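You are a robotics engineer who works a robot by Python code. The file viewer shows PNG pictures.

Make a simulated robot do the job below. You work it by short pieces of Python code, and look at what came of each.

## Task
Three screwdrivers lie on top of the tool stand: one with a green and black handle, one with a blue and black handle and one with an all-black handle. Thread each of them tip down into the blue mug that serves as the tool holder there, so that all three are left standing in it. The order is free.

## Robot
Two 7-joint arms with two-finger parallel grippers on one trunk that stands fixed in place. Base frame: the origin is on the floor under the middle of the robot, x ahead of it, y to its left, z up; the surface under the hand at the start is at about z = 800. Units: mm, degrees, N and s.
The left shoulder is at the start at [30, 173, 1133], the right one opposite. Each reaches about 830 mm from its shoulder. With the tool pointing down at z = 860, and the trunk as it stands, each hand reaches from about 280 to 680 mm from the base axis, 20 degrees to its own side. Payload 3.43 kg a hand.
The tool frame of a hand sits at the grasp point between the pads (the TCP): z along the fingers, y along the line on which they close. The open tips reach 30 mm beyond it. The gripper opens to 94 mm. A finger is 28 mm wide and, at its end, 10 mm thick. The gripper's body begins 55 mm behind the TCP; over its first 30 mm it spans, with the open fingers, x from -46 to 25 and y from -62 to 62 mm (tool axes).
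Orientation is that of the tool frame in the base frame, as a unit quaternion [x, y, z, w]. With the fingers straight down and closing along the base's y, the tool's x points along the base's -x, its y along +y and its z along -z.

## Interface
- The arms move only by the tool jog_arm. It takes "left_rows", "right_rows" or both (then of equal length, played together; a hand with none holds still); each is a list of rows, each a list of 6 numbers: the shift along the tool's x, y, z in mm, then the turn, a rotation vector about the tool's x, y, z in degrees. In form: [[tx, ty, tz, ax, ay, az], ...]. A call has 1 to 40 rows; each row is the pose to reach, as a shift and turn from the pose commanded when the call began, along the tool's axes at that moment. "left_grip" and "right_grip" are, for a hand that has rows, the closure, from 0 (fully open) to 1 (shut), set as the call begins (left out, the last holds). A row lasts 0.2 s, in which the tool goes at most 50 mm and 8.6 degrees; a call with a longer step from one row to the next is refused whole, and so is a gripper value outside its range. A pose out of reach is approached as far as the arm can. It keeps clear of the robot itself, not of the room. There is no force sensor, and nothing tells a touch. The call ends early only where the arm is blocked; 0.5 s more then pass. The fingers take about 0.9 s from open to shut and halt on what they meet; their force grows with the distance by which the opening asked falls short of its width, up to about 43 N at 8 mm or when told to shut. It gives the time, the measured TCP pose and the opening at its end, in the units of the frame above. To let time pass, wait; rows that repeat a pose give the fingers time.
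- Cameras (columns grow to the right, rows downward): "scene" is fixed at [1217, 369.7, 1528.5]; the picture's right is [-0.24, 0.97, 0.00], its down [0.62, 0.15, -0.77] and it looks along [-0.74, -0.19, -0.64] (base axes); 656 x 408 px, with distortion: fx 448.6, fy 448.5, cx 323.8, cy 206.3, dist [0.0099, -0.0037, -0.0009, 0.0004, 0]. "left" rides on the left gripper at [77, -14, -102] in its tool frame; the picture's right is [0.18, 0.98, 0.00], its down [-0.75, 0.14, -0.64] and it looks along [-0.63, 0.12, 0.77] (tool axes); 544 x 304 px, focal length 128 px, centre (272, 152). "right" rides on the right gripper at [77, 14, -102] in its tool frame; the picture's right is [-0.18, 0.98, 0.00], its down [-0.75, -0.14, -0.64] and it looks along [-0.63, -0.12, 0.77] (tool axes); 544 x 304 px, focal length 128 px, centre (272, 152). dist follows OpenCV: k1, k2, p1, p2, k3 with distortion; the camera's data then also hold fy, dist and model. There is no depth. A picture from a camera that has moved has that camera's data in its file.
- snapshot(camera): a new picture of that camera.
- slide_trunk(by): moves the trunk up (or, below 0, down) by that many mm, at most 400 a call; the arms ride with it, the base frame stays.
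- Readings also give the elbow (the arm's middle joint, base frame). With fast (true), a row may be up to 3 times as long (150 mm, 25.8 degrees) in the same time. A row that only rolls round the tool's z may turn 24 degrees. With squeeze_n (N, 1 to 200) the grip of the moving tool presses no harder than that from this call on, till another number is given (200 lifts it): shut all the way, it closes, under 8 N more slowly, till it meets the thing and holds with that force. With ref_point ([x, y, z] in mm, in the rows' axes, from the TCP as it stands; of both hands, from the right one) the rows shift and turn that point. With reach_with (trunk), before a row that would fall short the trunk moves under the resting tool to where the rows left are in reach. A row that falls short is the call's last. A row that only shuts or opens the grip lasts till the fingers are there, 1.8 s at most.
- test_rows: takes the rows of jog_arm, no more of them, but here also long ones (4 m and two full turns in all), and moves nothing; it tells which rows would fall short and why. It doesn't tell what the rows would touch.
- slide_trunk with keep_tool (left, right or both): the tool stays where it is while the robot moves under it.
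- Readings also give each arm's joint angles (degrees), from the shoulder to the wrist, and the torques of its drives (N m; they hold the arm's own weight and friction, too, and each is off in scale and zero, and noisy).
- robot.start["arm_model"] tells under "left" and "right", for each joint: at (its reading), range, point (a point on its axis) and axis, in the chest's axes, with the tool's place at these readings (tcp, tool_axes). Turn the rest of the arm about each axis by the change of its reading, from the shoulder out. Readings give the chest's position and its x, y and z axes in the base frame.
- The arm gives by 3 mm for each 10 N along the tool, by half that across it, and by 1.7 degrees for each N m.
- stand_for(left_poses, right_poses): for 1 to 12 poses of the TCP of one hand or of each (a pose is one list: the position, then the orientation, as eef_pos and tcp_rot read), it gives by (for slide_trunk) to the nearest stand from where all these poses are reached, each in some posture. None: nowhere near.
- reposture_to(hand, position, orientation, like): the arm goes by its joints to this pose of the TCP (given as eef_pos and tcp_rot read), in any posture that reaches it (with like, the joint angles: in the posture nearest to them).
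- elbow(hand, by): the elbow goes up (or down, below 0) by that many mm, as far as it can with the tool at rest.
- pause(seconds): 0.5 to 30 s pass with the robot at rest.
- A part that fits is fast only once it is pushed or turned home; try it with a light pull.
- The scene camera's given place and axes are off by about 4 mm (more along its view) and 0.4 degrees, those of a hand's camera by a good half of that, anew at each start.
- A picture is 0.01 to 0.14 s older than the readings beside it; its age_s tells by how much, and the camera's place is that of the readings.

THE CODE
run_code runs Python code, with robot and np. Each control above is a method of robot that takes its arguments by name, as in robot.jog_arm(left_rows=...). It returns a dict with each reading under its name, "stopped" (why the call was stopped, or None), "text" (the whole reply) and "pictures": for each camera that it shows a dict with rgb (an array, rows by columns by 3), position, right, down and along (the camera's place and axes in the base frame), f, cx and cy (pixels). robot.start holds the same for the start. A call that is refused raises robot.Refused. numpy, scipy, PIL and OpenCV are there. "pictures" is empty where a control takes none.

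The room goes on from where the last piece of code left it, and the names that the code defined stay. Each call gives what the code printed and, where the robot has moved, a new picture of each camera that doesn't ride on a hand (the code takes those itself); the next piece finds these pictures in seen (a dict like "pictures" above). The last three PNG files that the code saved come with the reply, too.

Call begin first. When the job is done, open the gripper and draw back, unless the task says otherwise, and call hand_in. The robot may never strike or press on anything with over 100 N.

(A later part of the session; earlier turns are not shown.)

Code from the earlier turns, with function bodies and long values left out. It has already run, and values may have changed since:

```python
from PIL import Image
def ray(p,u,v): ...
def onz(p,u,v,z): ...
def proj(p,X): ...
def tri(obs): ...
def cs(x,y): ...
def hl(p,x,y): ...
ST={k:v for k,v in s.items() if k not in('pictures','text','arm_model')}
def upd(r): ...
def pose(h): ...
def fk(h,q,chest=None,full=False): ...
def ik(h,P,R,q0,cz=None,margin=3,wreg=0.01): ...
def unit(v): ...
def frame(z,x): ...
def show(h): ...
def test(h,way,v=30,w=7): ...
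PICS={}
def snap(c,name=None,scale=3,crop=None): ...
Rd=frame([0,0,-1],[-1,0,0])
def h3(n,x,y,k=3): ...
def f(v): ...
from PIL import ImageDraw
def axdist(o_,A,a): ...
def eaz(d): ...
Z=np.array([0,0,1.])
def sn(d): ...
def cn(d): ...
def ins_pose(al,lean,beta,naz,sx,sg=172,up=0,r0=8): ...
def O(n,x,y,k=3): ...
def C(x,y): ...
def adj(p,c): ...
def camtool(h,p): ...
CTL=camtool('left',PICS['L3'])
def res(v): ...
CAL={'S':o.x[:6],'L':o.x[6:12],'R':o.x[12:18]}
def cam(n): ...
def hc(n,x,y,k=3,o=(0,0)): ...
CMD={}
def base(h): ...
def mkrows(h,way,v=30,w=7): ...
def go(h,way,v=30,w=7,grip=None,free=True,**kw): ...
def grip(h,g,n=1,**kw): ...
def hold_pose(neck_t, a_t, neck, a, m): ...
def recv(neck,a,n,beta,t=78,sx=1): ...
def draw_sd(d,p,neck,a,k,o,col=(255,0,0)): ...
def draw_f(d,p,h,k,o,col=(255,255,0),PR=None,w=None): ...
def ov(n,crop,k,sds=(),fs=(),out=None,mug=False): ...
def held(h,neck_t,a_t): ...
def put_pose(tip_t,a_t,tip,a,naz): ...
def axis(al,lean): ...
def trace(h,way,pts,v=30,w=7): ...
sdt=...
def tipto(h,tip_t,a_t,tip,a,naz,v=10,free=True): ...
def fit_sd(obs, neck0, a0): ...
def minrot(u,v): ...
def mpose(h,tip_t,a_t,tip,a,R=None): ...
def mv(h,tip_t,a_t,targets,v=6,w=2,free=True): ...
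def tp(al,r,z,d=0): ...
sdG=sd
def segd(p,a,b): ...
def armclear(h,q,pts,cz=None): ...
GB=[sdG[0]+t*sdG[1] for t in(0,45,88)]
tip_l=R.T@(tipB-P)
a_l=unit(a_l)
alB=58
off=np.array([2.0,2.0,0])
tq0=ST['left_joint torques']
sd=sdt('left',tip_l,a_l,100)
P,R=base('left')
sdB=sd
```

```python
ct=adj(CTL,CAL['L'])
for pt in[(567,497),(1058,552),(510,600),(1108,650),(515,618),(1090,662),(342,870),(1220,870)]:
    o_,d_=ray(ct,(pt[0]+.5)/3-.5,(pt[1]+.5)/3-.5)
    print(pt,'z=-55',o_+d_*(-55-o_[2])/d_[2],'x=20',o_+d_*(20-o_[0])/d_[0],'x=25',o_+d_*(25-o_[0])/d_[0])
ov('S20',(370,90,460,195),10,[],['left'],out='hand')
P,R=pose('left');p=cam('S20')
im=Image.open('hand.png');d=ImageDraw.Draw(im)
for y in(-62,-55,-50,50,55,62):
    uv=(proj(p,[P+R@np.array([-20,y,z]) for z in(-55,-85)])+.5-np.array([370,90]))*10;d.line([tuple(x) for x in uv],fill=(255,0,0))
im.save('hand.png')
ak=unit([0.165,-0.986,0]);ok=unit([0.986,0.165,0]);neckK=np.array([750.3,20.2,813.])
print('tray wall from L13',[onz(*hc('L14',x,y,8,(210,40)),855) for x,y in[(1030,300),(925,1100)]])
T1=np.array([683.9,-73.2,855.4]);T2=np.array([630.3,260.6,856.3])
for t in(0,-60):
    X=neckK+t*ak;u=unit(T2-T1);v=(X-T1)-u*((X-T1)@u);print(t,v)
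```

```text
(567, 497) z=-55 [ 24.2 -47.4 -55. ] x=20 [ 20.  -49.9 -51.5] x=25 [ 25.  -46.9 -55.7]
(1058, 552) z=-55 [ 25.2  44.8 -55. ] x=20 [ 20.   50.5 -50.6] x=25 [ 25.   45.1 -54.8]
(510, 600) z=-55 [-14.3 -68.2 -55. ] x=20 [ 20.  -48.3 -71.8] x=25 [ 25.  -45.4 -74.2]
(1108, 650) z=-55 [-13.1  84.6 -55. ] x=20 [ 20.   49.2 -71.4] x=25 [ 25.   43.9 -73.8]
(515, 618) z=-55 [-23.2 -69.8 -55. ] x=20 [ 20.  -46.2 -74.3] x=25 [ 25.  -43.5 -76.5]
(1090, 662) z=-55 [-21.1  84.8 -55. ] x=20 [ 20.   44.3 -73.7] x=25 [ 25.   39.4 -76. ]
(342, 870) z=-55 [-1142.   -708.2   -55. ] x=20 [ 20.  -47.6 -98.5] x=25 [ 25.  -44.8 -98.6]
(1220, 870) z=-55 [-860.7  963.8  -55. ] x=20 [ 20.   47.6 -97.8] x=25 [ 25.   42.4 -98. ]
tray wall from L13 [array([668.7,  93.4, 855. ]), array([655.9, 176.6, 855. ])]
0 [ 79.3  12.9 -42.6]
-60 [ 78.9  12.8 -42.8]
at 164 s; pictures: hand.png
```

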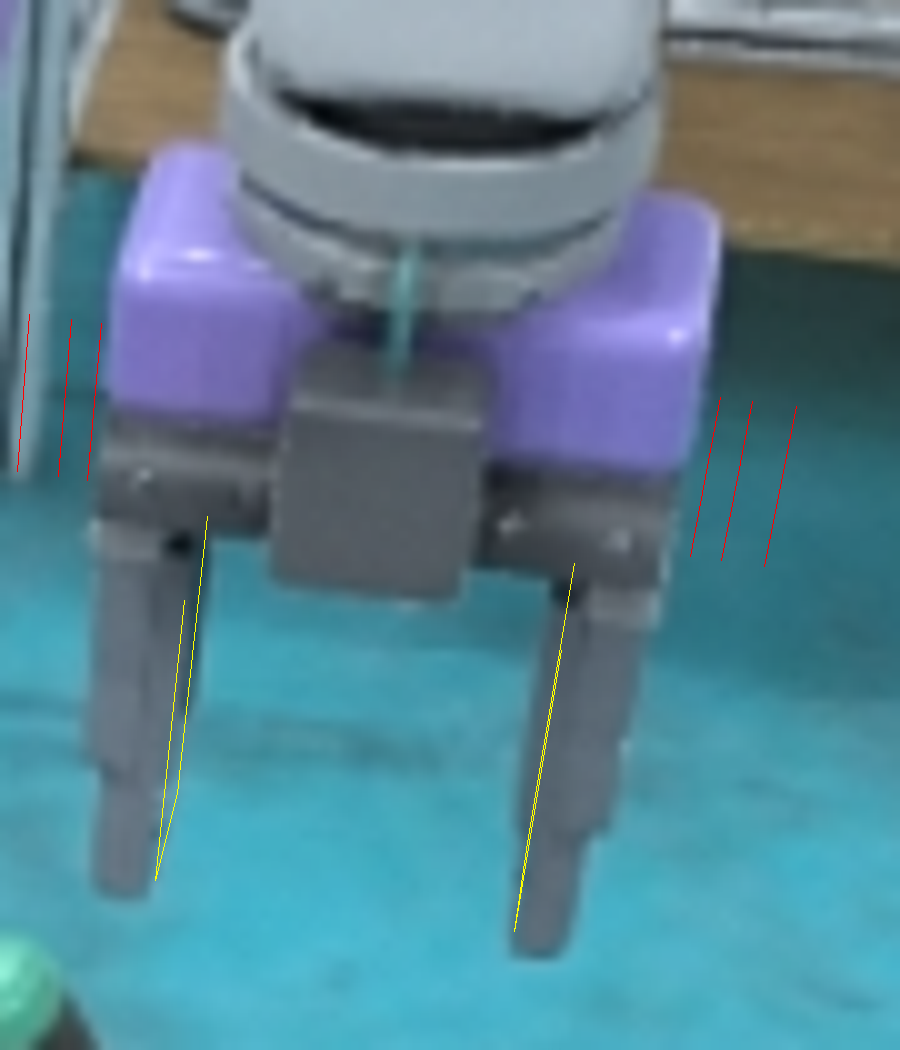

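```python
def kpose(phi,th,d,tc=-20,neck=None):
    neck=neckK if neck is None else neck
    a=unit(ak+[0,0,0.05]);m=sn(th)*ok-cn(th)*Z;m=unit(m-a*(m@a))
    z=sn(phi)*a+cn(phi)*m;R=frame(z,-a)
    return neck+tc*a+(d-14*sn(phi))*m-30*z,R
for phi,th in((12,26),(12,27),(12,28),(17,25),(17,26),(17,27)):
    P,R=kpose(phi,th,6);W=P-205*R[:,2]
    crn=[P+R@np.array([x,y,-55]) for x in(25,-22) for y in(48,-48)];c=min(crn,key=lambda c:c[2])
    u=unit(T2-T1);v=(c-T1)-u*((c-T1)@u)
    print(phi,th,'wrist',W,round(np.linalg.norm((W-[30.5,172.6,0])[:2]),1),'corner vs rim',v)
PK,RK=kpose(17,26.5,6)
go('right',[([480,-260,1060],None)])
way=[([560,200,1110],Rd),([660,70,1020],RK)]
r=test('left',way)
if 'every row' in r['text']:
    go('left',way,grip=1-24/94.)
    upd(robot.slide_trunk(by=-105,keep_tool='both'));CMD.clear()
    print(armclear('left',ST['left_joint angles'],GB))
    test('left',[(PK-40*RK[:,2],RK),(PK,RK)])
```

```text
12 26 wrist [ 639.1   81.6 1013.1] 615.4 corner vs rim [3.9 0.6 0.3]
12 27 wrist [ 635.6   81.  1011.3] 612.0 corner vs rim [ 3.1  0.5 -1.1]
12 28 wrist [ 632.2   80.3 1009.5] 608.7 corner vs rim [ 2.4  0.4 -2.4]
17 25 wrist [ 641.   102.  1010.2] 614.6 corner vs rim [ 5.8  0.9 -1.3]
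17 26 wrist [ 637.6  101.3 1008.5] 611.3 corner vs rim [ 5.1  0.8 -2.6]
17 27 wrist [ 634.2  100.6 1006.8] 607.9 corner vs rim [ 4.3  0.7 -3.9]
right P [ 480.3 -260.4 1059.4] z [0.004, 0.642, -0.767] x [0.003, -0.767, -0.642] w 37.3 q [27.0, 31.8, 8.4, 84.4, 15.2, 71.4, -115.5] chest 1129.5 stop None
   err [ 0.3 -0.4 -0.6] [0.29, -0.0, -0.23]
every row is in reach
left P [ 660.8   70.2 1019.6] z [0.478, -0.256, -0.841] x [-0.023, 0.953, -0.303] w 24.4 q [8.6, 53.6, 28.4, 73.7, -50.1, 35.9, -49.4] chest 1130.2 stop None
   err [ 0.8  0.2 -0.4] [-0.08, 0.24, 0.37]
[315, 278, 261, 257]
every row is in reach
at 172 s; pictures: scene
```

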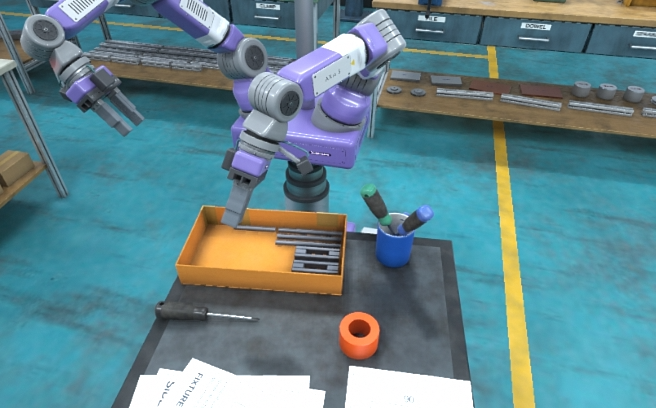

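```python
PK,RK=kpose(12,25.3,6)
way=[(PK+[-10,0,70],RK),(PK-25*RK[:,2],RK)]
r=test('left',way+[(PK,RK)])
if 'every row' in r['text']:
    go('left',way,v=15)
print(armclear('left',ST['left_joint angles'],GB))
snap('scene','S21');snap('left','L21')
sdK=(neckK,unit(ak+[0,0,0.05]))
ov('S21',(140,240,290,345),9,[sdK],['left'])
ov('L21',(200,0,380,190),6,[sdK],['left'])
```

```text
every row is in reach
left P [722.   48.7 859.7] z [0.462, -0.186, -0.867] x [-0.072, 0.967, -0.245] w 24.2 q [0.8, 73.9, 27.1, 41.5, -49.0, 46.5, -57.6] chest 1025.2 stop None
   err [-1.3 -1.1  2.5] [-0.45, -0.46, -0.25]
[214, 171, 169, 244]
at 175 s; pictures: scene, S21.png, L21.png
```

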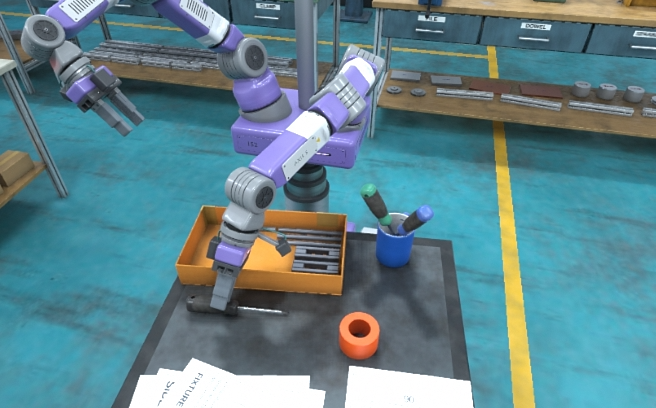

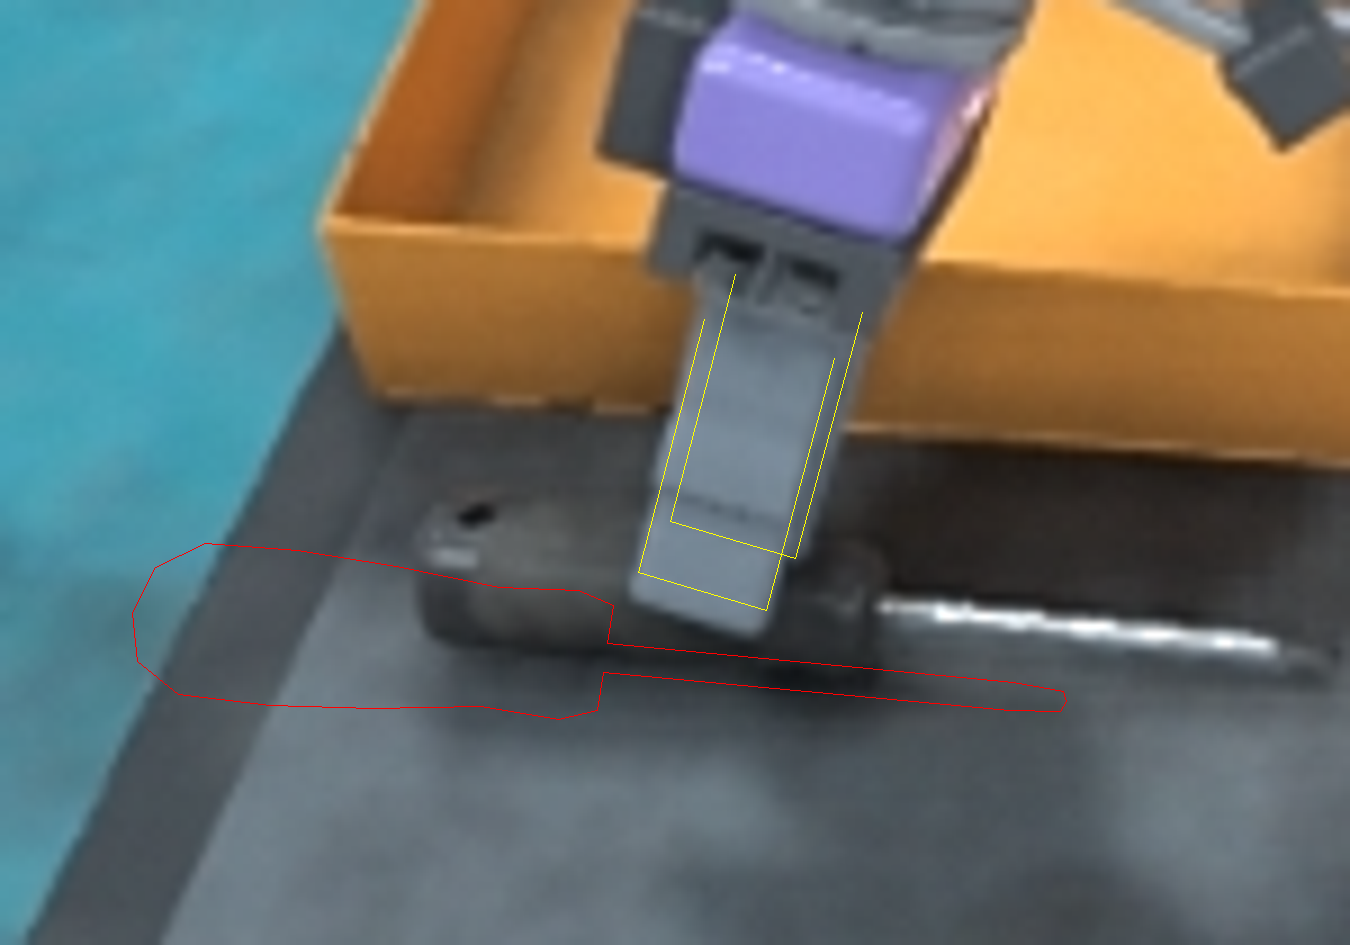

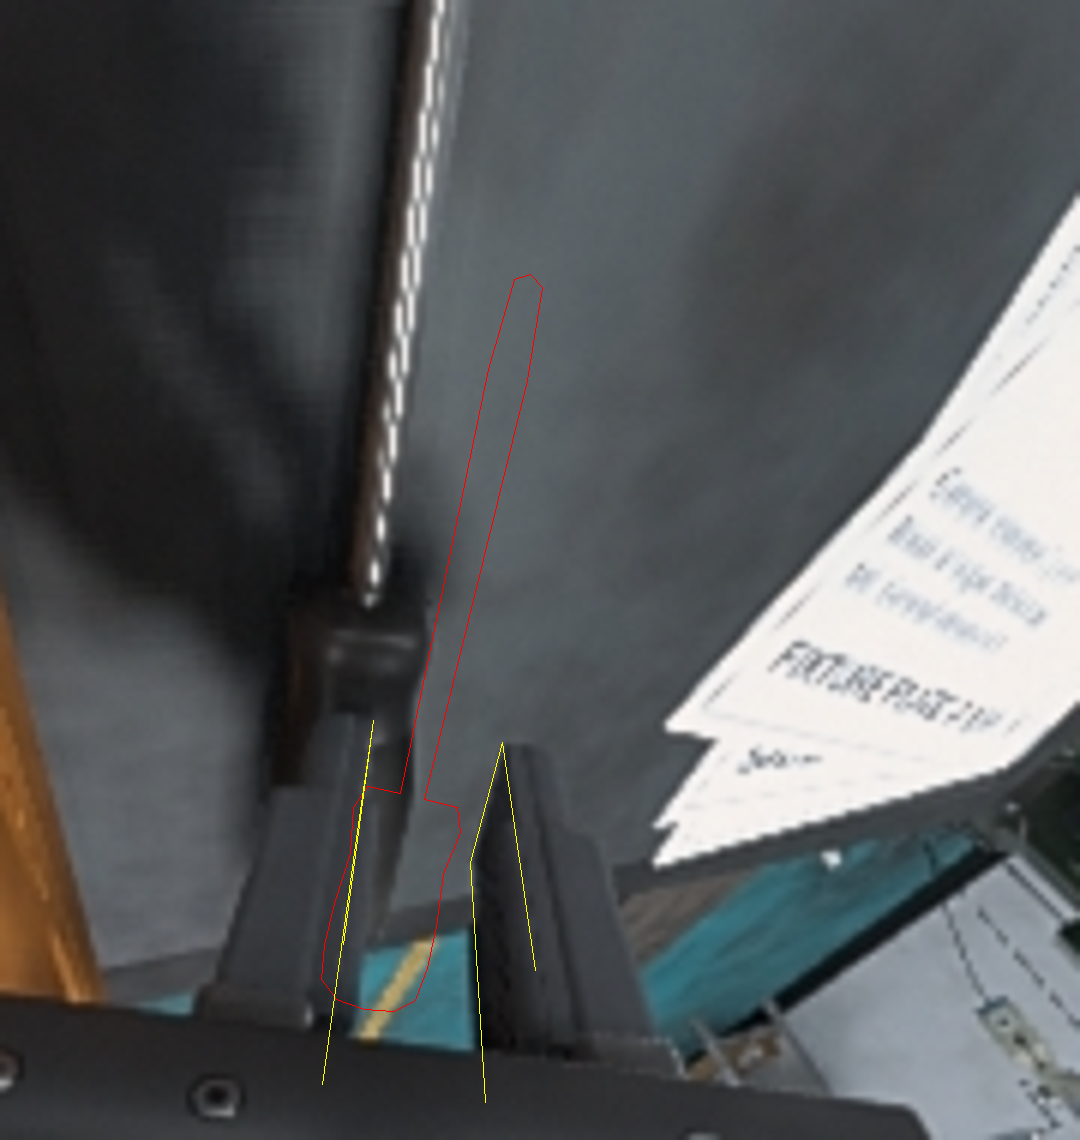

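```python
print(ST['left_joint torques'])
P,R=pose('left');CMD.pop('left',None)
go('left',[(P+[-5,0,40],R)],v=8);print(ST['left_joint torques'])
go('left',[(P+[-20,50,60],R)],v=15)
upd(robot.pause(seconds=1.0))
snap('scene','S22');snap('left','L22')
ov('S22',(140,240,390,365),6,[],[])
ov('L22',(200,0,380,190),6,[],[])
a=PICS['S20']['rgb'].astype(float);b=PICS['S22']['rgb'].astype(float)
Image.fromarray(np.clip(np.abs(a-b)*3,0,255).astype('uint8')).crop((110,170,500,408)).resize((1170,714)).save('diff.png')
```

```text
[-5.08, -15.26, 1.33, -3.6, -0.27, 0.17, -0.08]
left P [718.2  49.7 898.4] z [0.456, -0.184, -0.871] x [-0.071, 0.968, -0.242] w 24.1 q [-0.1, 69.9, 27.4, 42.9, -47.9, 49.7, -57.4] chest 1025.1 stop None
   err [ 1.2  1.  -1.3] [0.36, 0.16, 0.17]
[-7.03, -18.01, 2.93, -4.94, -0.11, -0.53, -0.07]
left P [702.5  98.3 917.2] z [0.456, -0.184, -0.871] x [-0.071, 0.968, -0.242] w 24.1 q [6.1, 61.4, 27.9, 54.2, -46.7, 47.3, -58.3] chest 1025.1 stop None
   err [ 0.5 -0.4 -2.5] [0.36, 0.16, 0.17]
at 179 s; pictures: scene, S22.png, L22.png, diff.png
```

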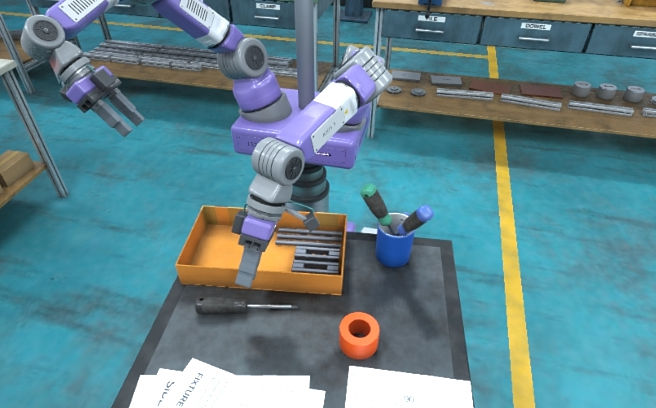

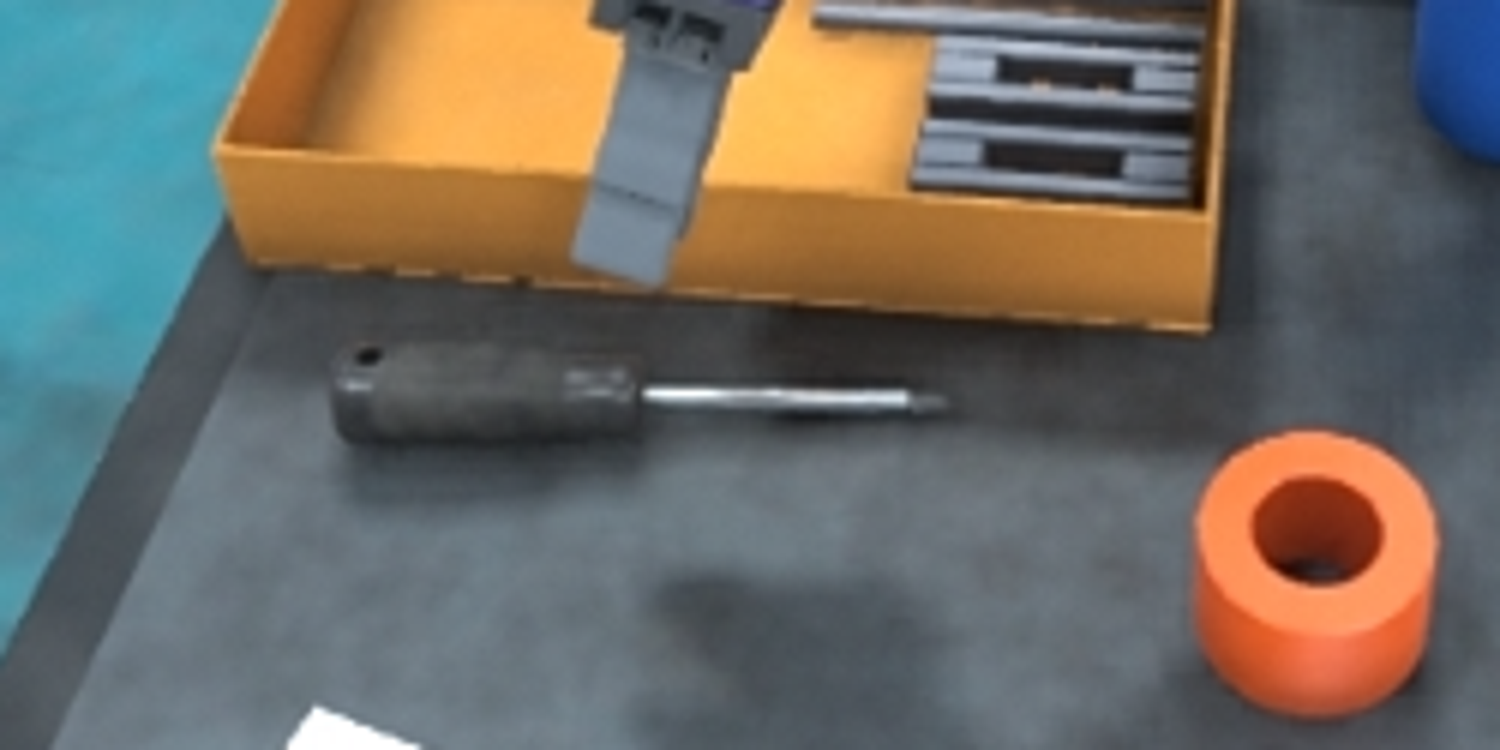

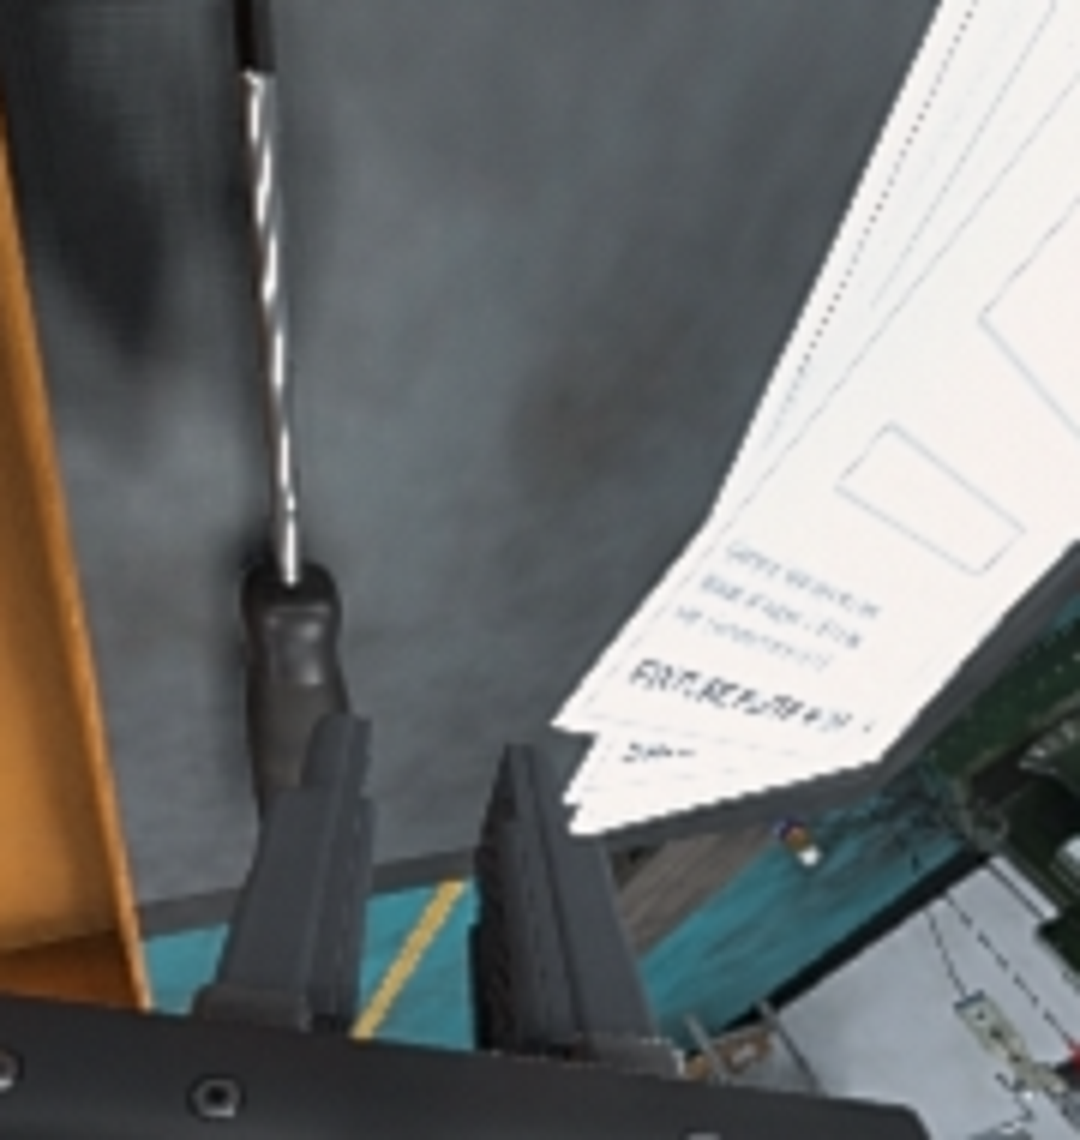

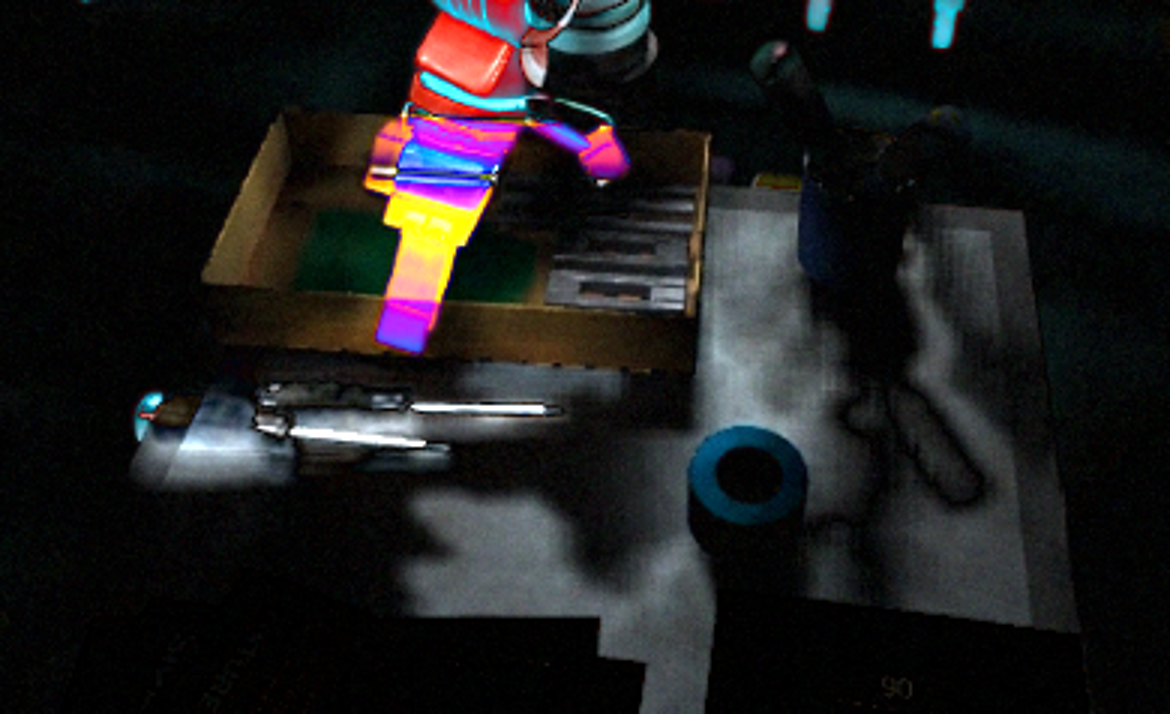

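```python
upd(robot.pause(seconds=3.0))
snap('scene','S23');snap('left','L23')
a=PICS['L22']['rgb'].astype(float);b=PICS['L23']['rgb'].astype(float)
print('diff',np.abs(a-b)[0:130,230:270].mean(),np.abs(a-b)[0:130,230:270].max(),np.abs(a-b)[0:100,280:320].mean())
nk,e=tri([hc('S22',642,396,6,(140,240)),hc('L22',290,584,6,(200,0))]);print('neck',nk,e)
se,e=tri([hc('S22',908,400,6,(140,240)),hc('L22',258,72,6,(200,0))]);print('se',se,e)
print('tip',onz(*hc('S22',950,401,6,(140,240)),806),'hole',onz(*hc('S22',369,356,6,(140,240)),830.3))
print('neck at 812.5',onz(*hc('L22',290,584,6,(200,0)),812.5),'se at 807.5',onz(*hc('L22',258,72,6,(200,0)),807.5))
print('tray bottom edge',[onz(*hc('L22',x,y,6,(200,0)),800) for x,y in[(5,95),(68,560)]],'top edge',[onz(*hc('L22',x,y,6,(200,0)),855) for x,y in[(0,370),(135,990)]])
ov('L23',(200,0,380,190),6,[(nk,unit(nk-se))],[])
```

```text
diff 5.227820512820513 23.0 5.294083333333333
neck [713.7  86.1 810.8] [1.7, 1.7]
se [691.1 170.1 805.3] [1.5, 1.5]
tip [688.6 185.3 806. ] hole [734.4   3.8 830.3]
neck at 812.5 [713.   85.2 812.5] se at 807.5 [690.7 168.8 807.5]
tray bottom edge [array([655.8, 153.8, 800. ]), array([664.4,  77.7, 800. ])] top edge [array([648.4, 138.1, 855. ]), array([675. , -29.6, 855. ])]
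at 182 s; pictures: scene, S23.png, L23.png
```

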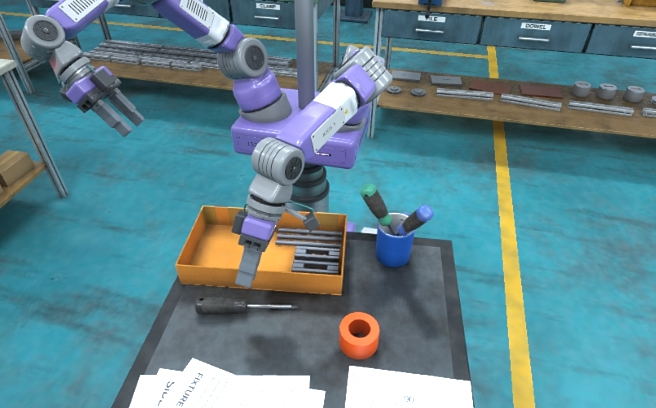

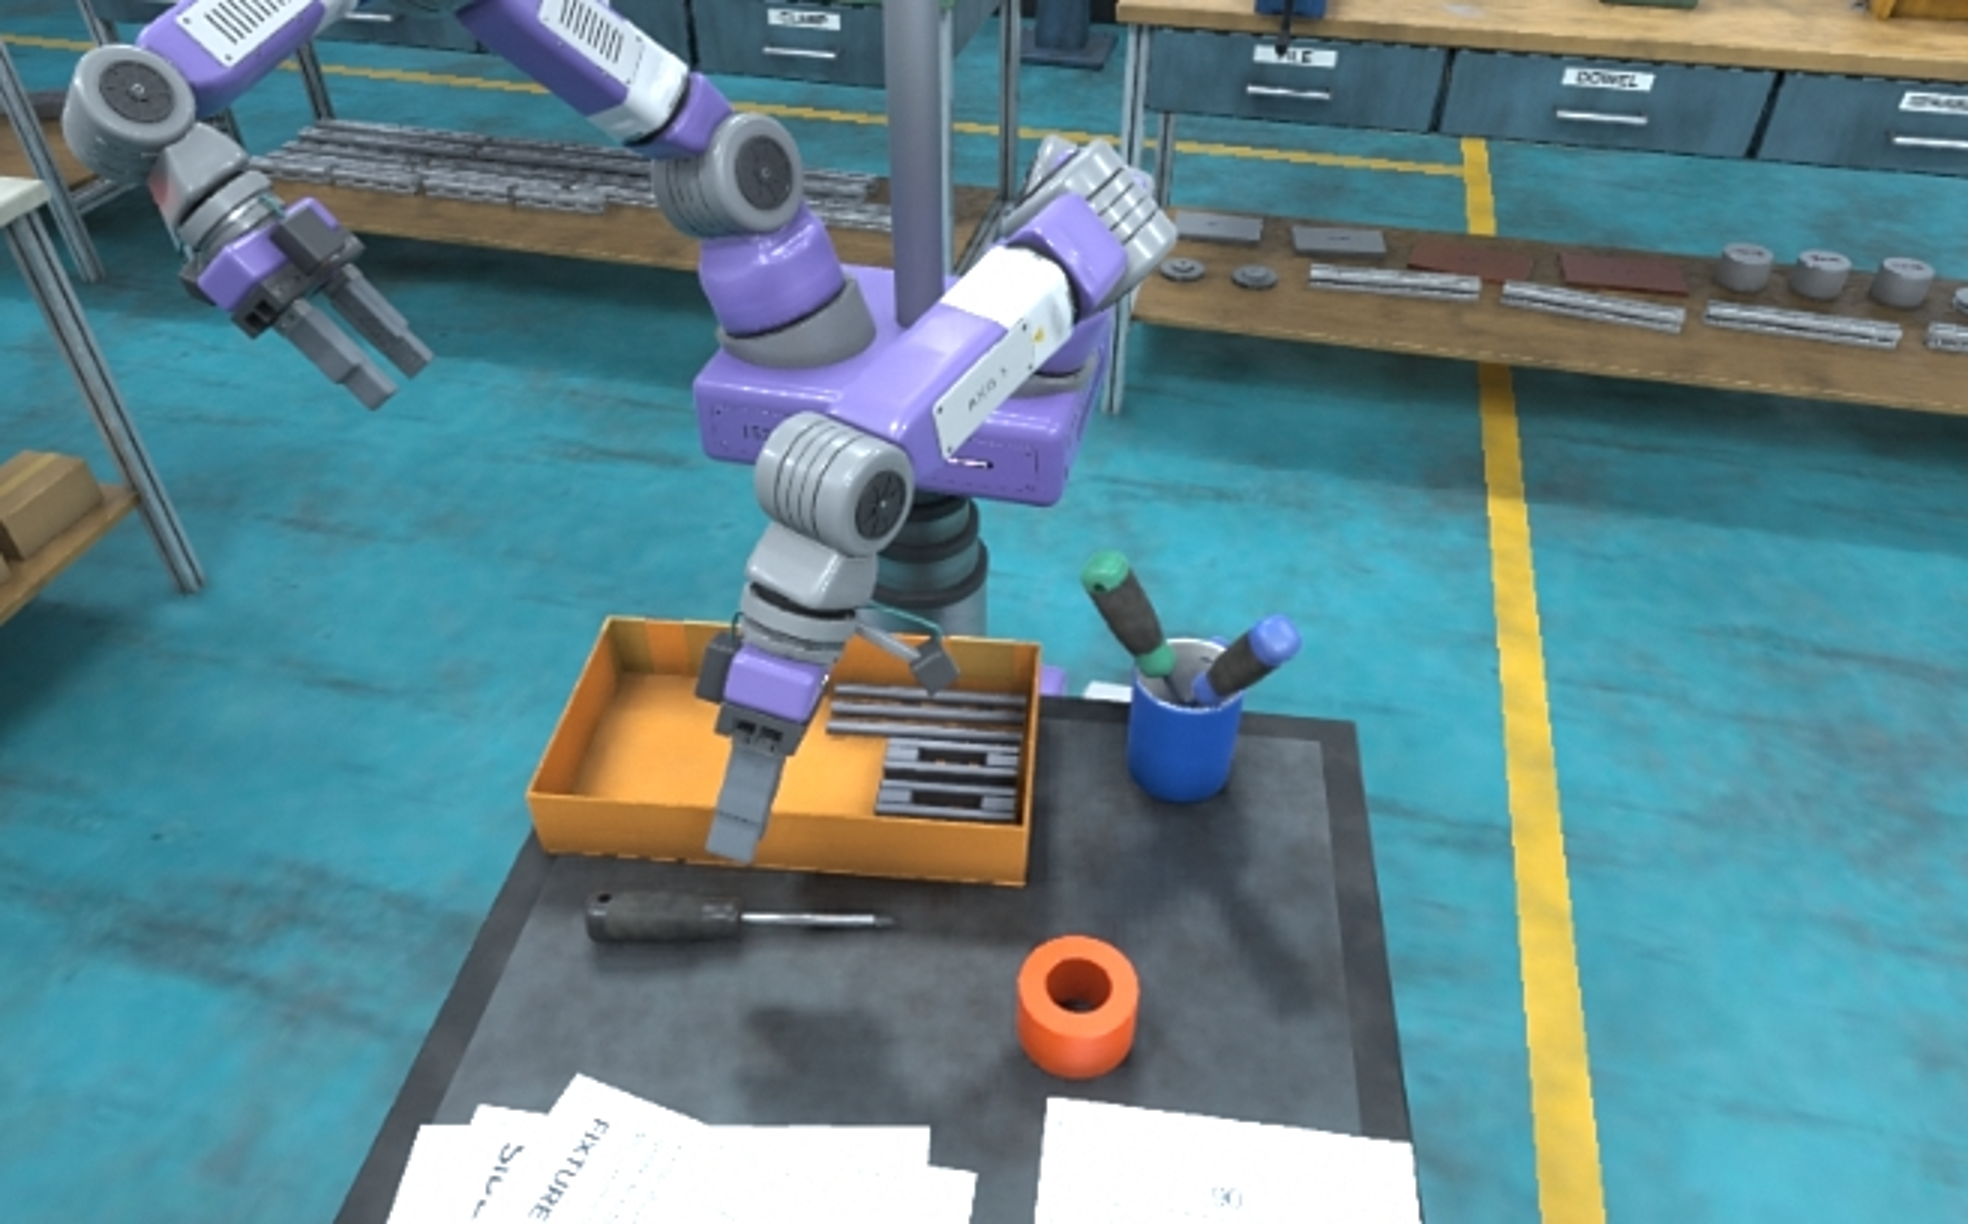

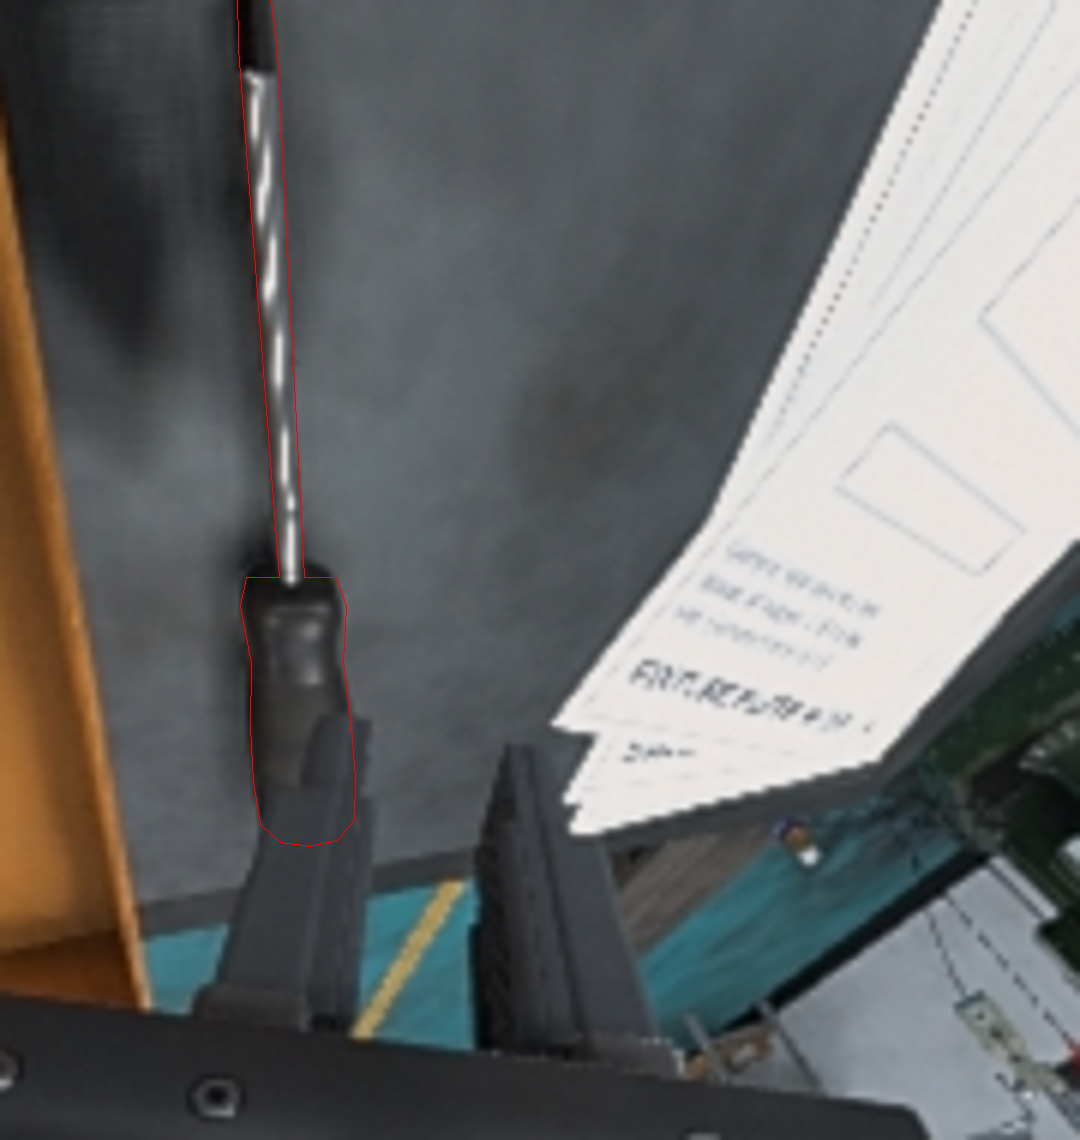

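```python
neckK=np.array([713.3,85.5,812.5]);ak=unit([0.258,-0.966,0]);ok=unit([0.966,0.258,0]);sdK=(neckK,unit(ak+[0,0,0.05]))
for phi,th in((22,12),(22,13),(22,14),(22,15),(27,12),(27,13),(27,14)):
    P,R=kpose(phi,th,8,tc=22);W=P-205*R[:,2]
    u=unit(T2-T1)
    def rel(c): return (c-T1)-u*((c-T1)@u)
    c=min([P+R@np.array([x,y,-55]) for x in(25,-22) for y in(48,-48)],key=lambda c:c[2])
    f=min([P+R@np.array([14,y,z]) for z in range(-55,0,2) for y in(35,-35)],key=lambda c:np.linalg.norm(rel(c)))
    print(phi,th,round(np.linalg.norm((W-[30.5,172.6,0])[:2]),1),'corner',rel(c),'finger',rel(f))
PK,RK=kpose(24,13.5,8,tc=22)
way=[(PK+[0,0,45],RK)]
r=test('left',way+[(PK,RK)])
if 'every row' in r['text']:
    go('left',way,v=15,grip=1-42/94.)
print(armclear('left',ST['left_joint angles'],GB))
snap('scene','S24');snap('left','L24')
ov('S24',(170,240,320,345),9,[sdK],['left'])
ov('L24',(200,0,380,190),6,[sdK],['left'])
```

```text
22 12 620.3 corner [-9.8 -1.6 10.1] finger [7.  1.1 1.4]
22 13 616.8 corner [-10.8  -1.8   9.1] finger [5.7 0.9 2.4]
22 14 613.3 corner [-11.7  -1.9   8. ] finger [4.9 0.8 1.6]
22 15 609.9 corner [-12.6  -2.    6.9] finger [4.1 0.7 0.8]
27 12 616.6 corner [-9.6 -1.6  6. ] finger [6.1 1.  2.2]
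27 13 613.2 corner [-10.5  -1.7   4.9] finger [5.3 0.8 1.4]
27 14 609.8 corner [-11.3  -1.8   3.8] finger [4.5 0.7 0.6]
every row is in reach
left P [710.6  75.2 881.1] z [0.316, -0.382, -0.869] x [-0.142, 0.886, -0.441] w 42.3 q [5.7, 76.0, 36.2, 30.0, -36.2, 60.7, -68.8] chest 1025.2 stop None
   err [ 0.8 -0.5 -1.3] [0.43, 0.01, -0.22]
[196, 142, 137, 215]
at 183 s; pictures: scene, S24.png, L24.png
```

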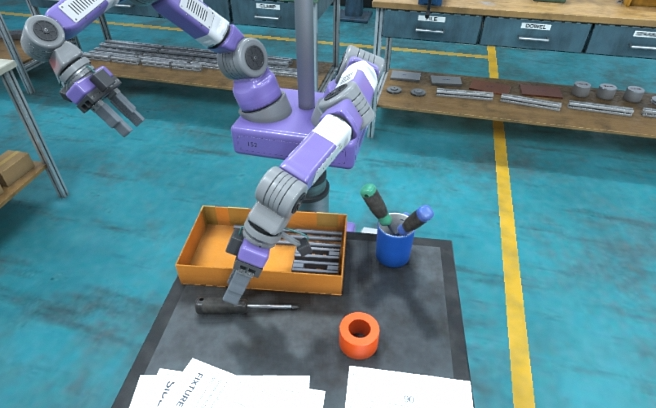

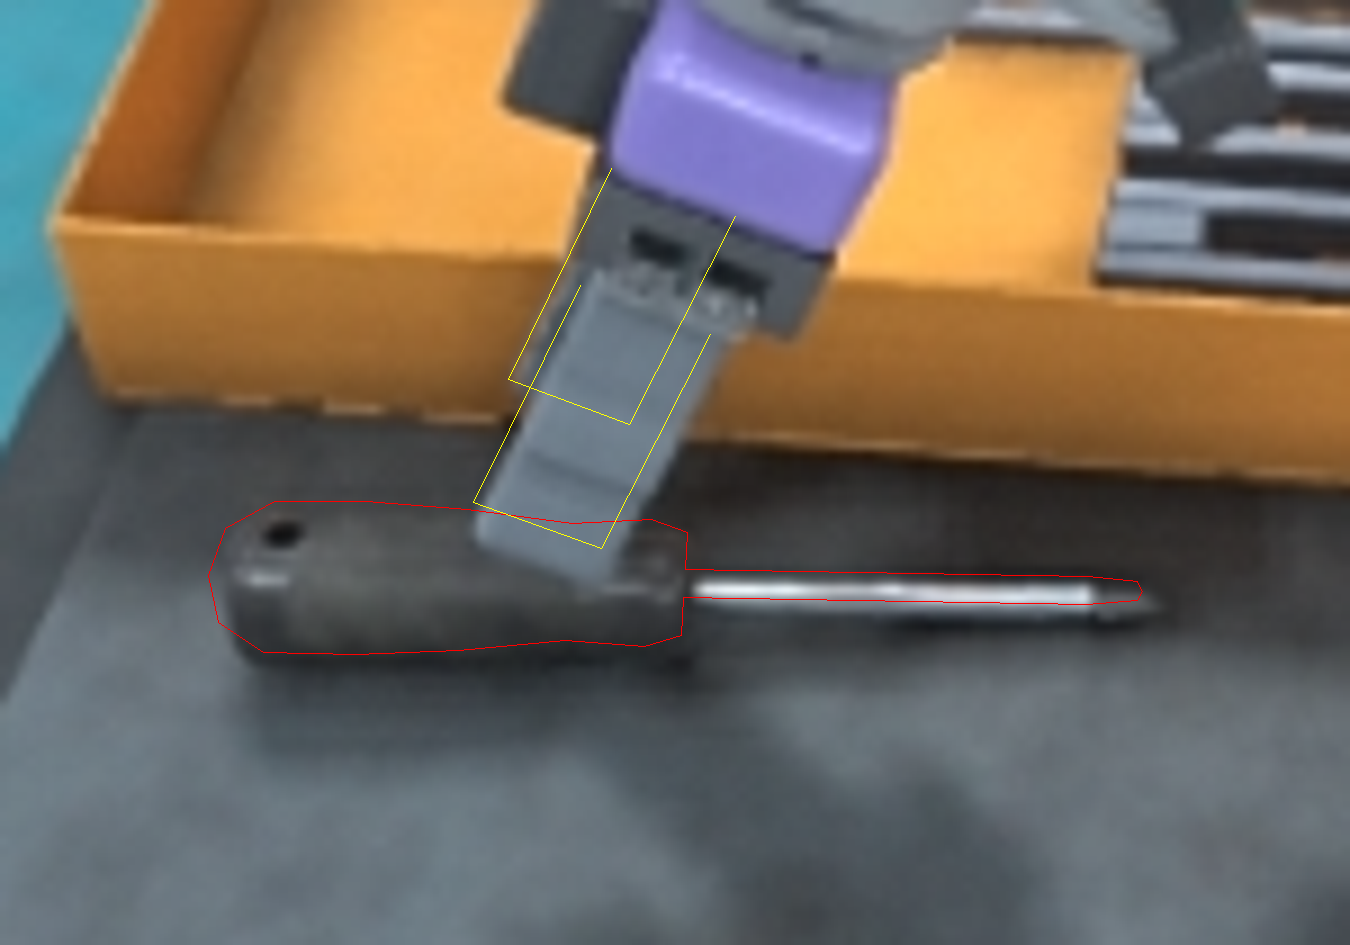

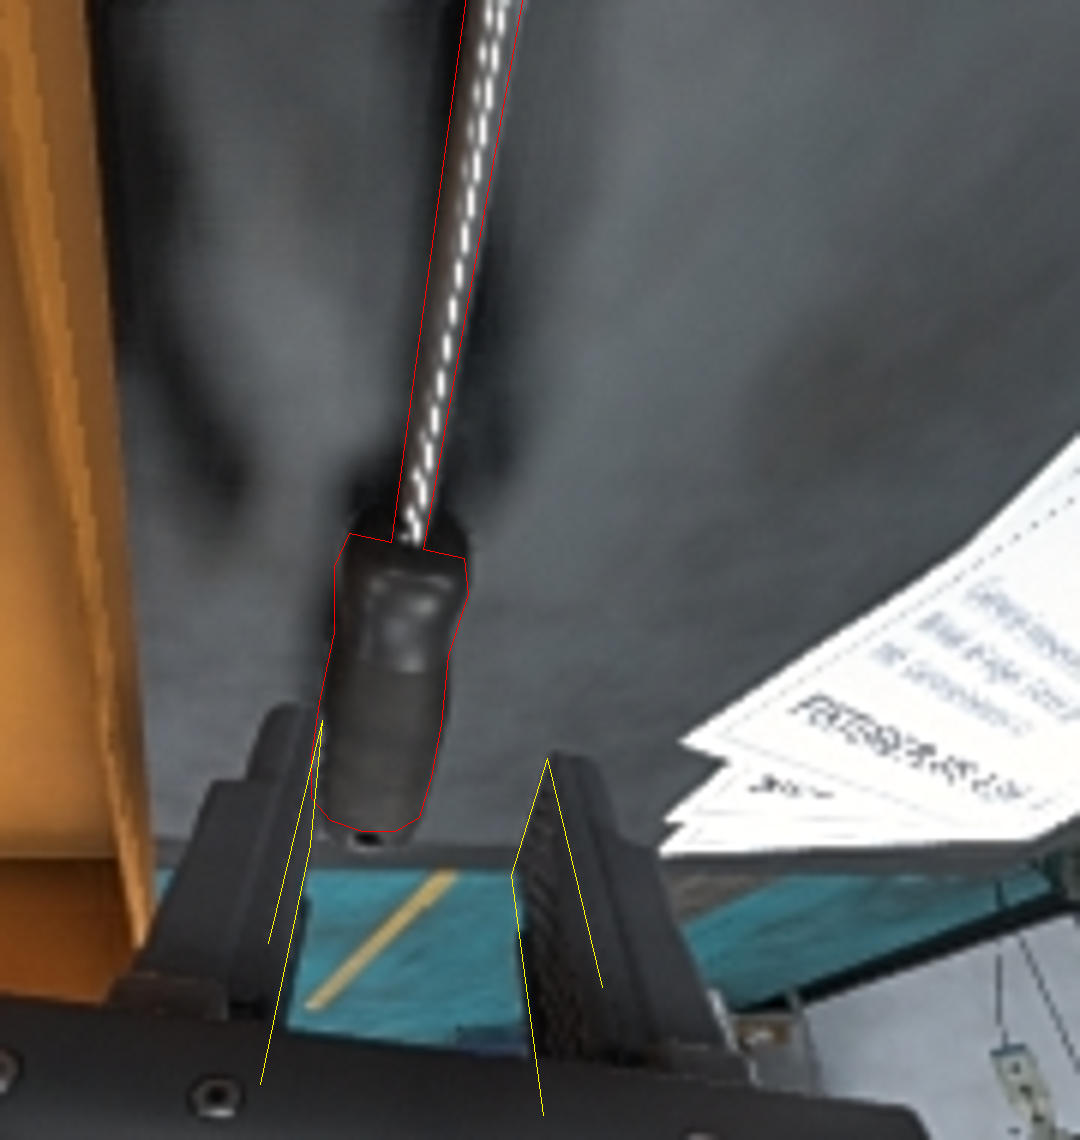

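```python
neckK=np.array([713.8,85.5,812.5])
go('left',[kpose(22,13,-14,tc=22)],v=8,grip=1-38/94.)
go('left',[kpose(22,13,2,tc=22)],v=5);tq0=ST['left_joint torques'];print(tq0)
for d_ in(5,7,8.5):
    go('left',[kpose(22,13,d_,tc=22)],v=3,free=False);tq=ST['left_joint torques'];print(d_,tq)
    if tq[1]>tq0[1]+1.3:break
print(armclear('left',ST['left_joint angles'],GB))
snap('scene','S24');snap('left','L24')
ov('S24',(170,240,320,345),9,[sdK],['left'])
ov('L24',(200,40,340,190),7,[sdK],['left'])
```

```text
left P [704.7  75.  857.6] z [0.311, -0.345, -0.886] x [-0.155, 0.901, -0.405] w 38.4 q [6.5, 75.6, 34.1, 35.1, -37.5, 57.2, -66.2] chest 1025.1 stop None
   err [-1.   0.4 -1.2] [-0.11, 0.36, 0.0]
left P [709.5  74.9 842. ] z [0.31, -0.347, -0.885] x [-0.155, 0.9, -0.406] w 38.4 q [5.8, 79.0, 34.2, 30.2, -37.2, 58.0, -68.3] chest 1025.1 stop None
   err [ 0.1  0.1 -1.3] [-0.03, 0.29, -0.02]
[-7.33, -19.22, 2.45, -3.57, 0.19, -0.53, 0.03]
left P [711.2  75.2 840.7] z [0.31, -0.347, -0.885] x [-0.155, 0.9, -0.406] w 38.4 q [5.6, 79.5, 34.2, 29.1, -37.2, 58.3, -68.8] chest 1025.1 stop None
   err [1.1 0.4 0.4] [-0.03, 0.29, -0.02]
5 [-7.04, -18.63, 2.33, -3.49, 0.2, -0.5, 0.0]
left P [711.   76.1 838.3] z [0.312, -0.346, -0.885] x [-0.154, 0.901, -0.407] w 38.0 q [5.6, 79.6, 34.2, 29.2, -37.2, 58.1, -68.7] chest 1025.2 stop None
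   err [ 0.4  1.3 -0.1] [-0.18, 0.27, 0.01]
7 [-6.23, -18.36, 1.88, -3.39, 0.11, -0.38, 0.03]
left P [711.2  76.2 838.3] z [0.308, -0.348, -0.885] x [-0.155, 0.9, -0.408] w 38.3 q [5.3, 80.2, 34.3, 27.9, -37.0, 58.8, -69.2] chest 1025.2 stop None
   err [0.3 1.4 1.4] [0.06, 0.22, -0.05]
8.5 [-6.39, -17.21, 1.76, -3.91, 0.01, -0.72, -0.1]
[187, 127, 122, 209]
at 187 s; pictures: scene, S24.png, L24.png
```

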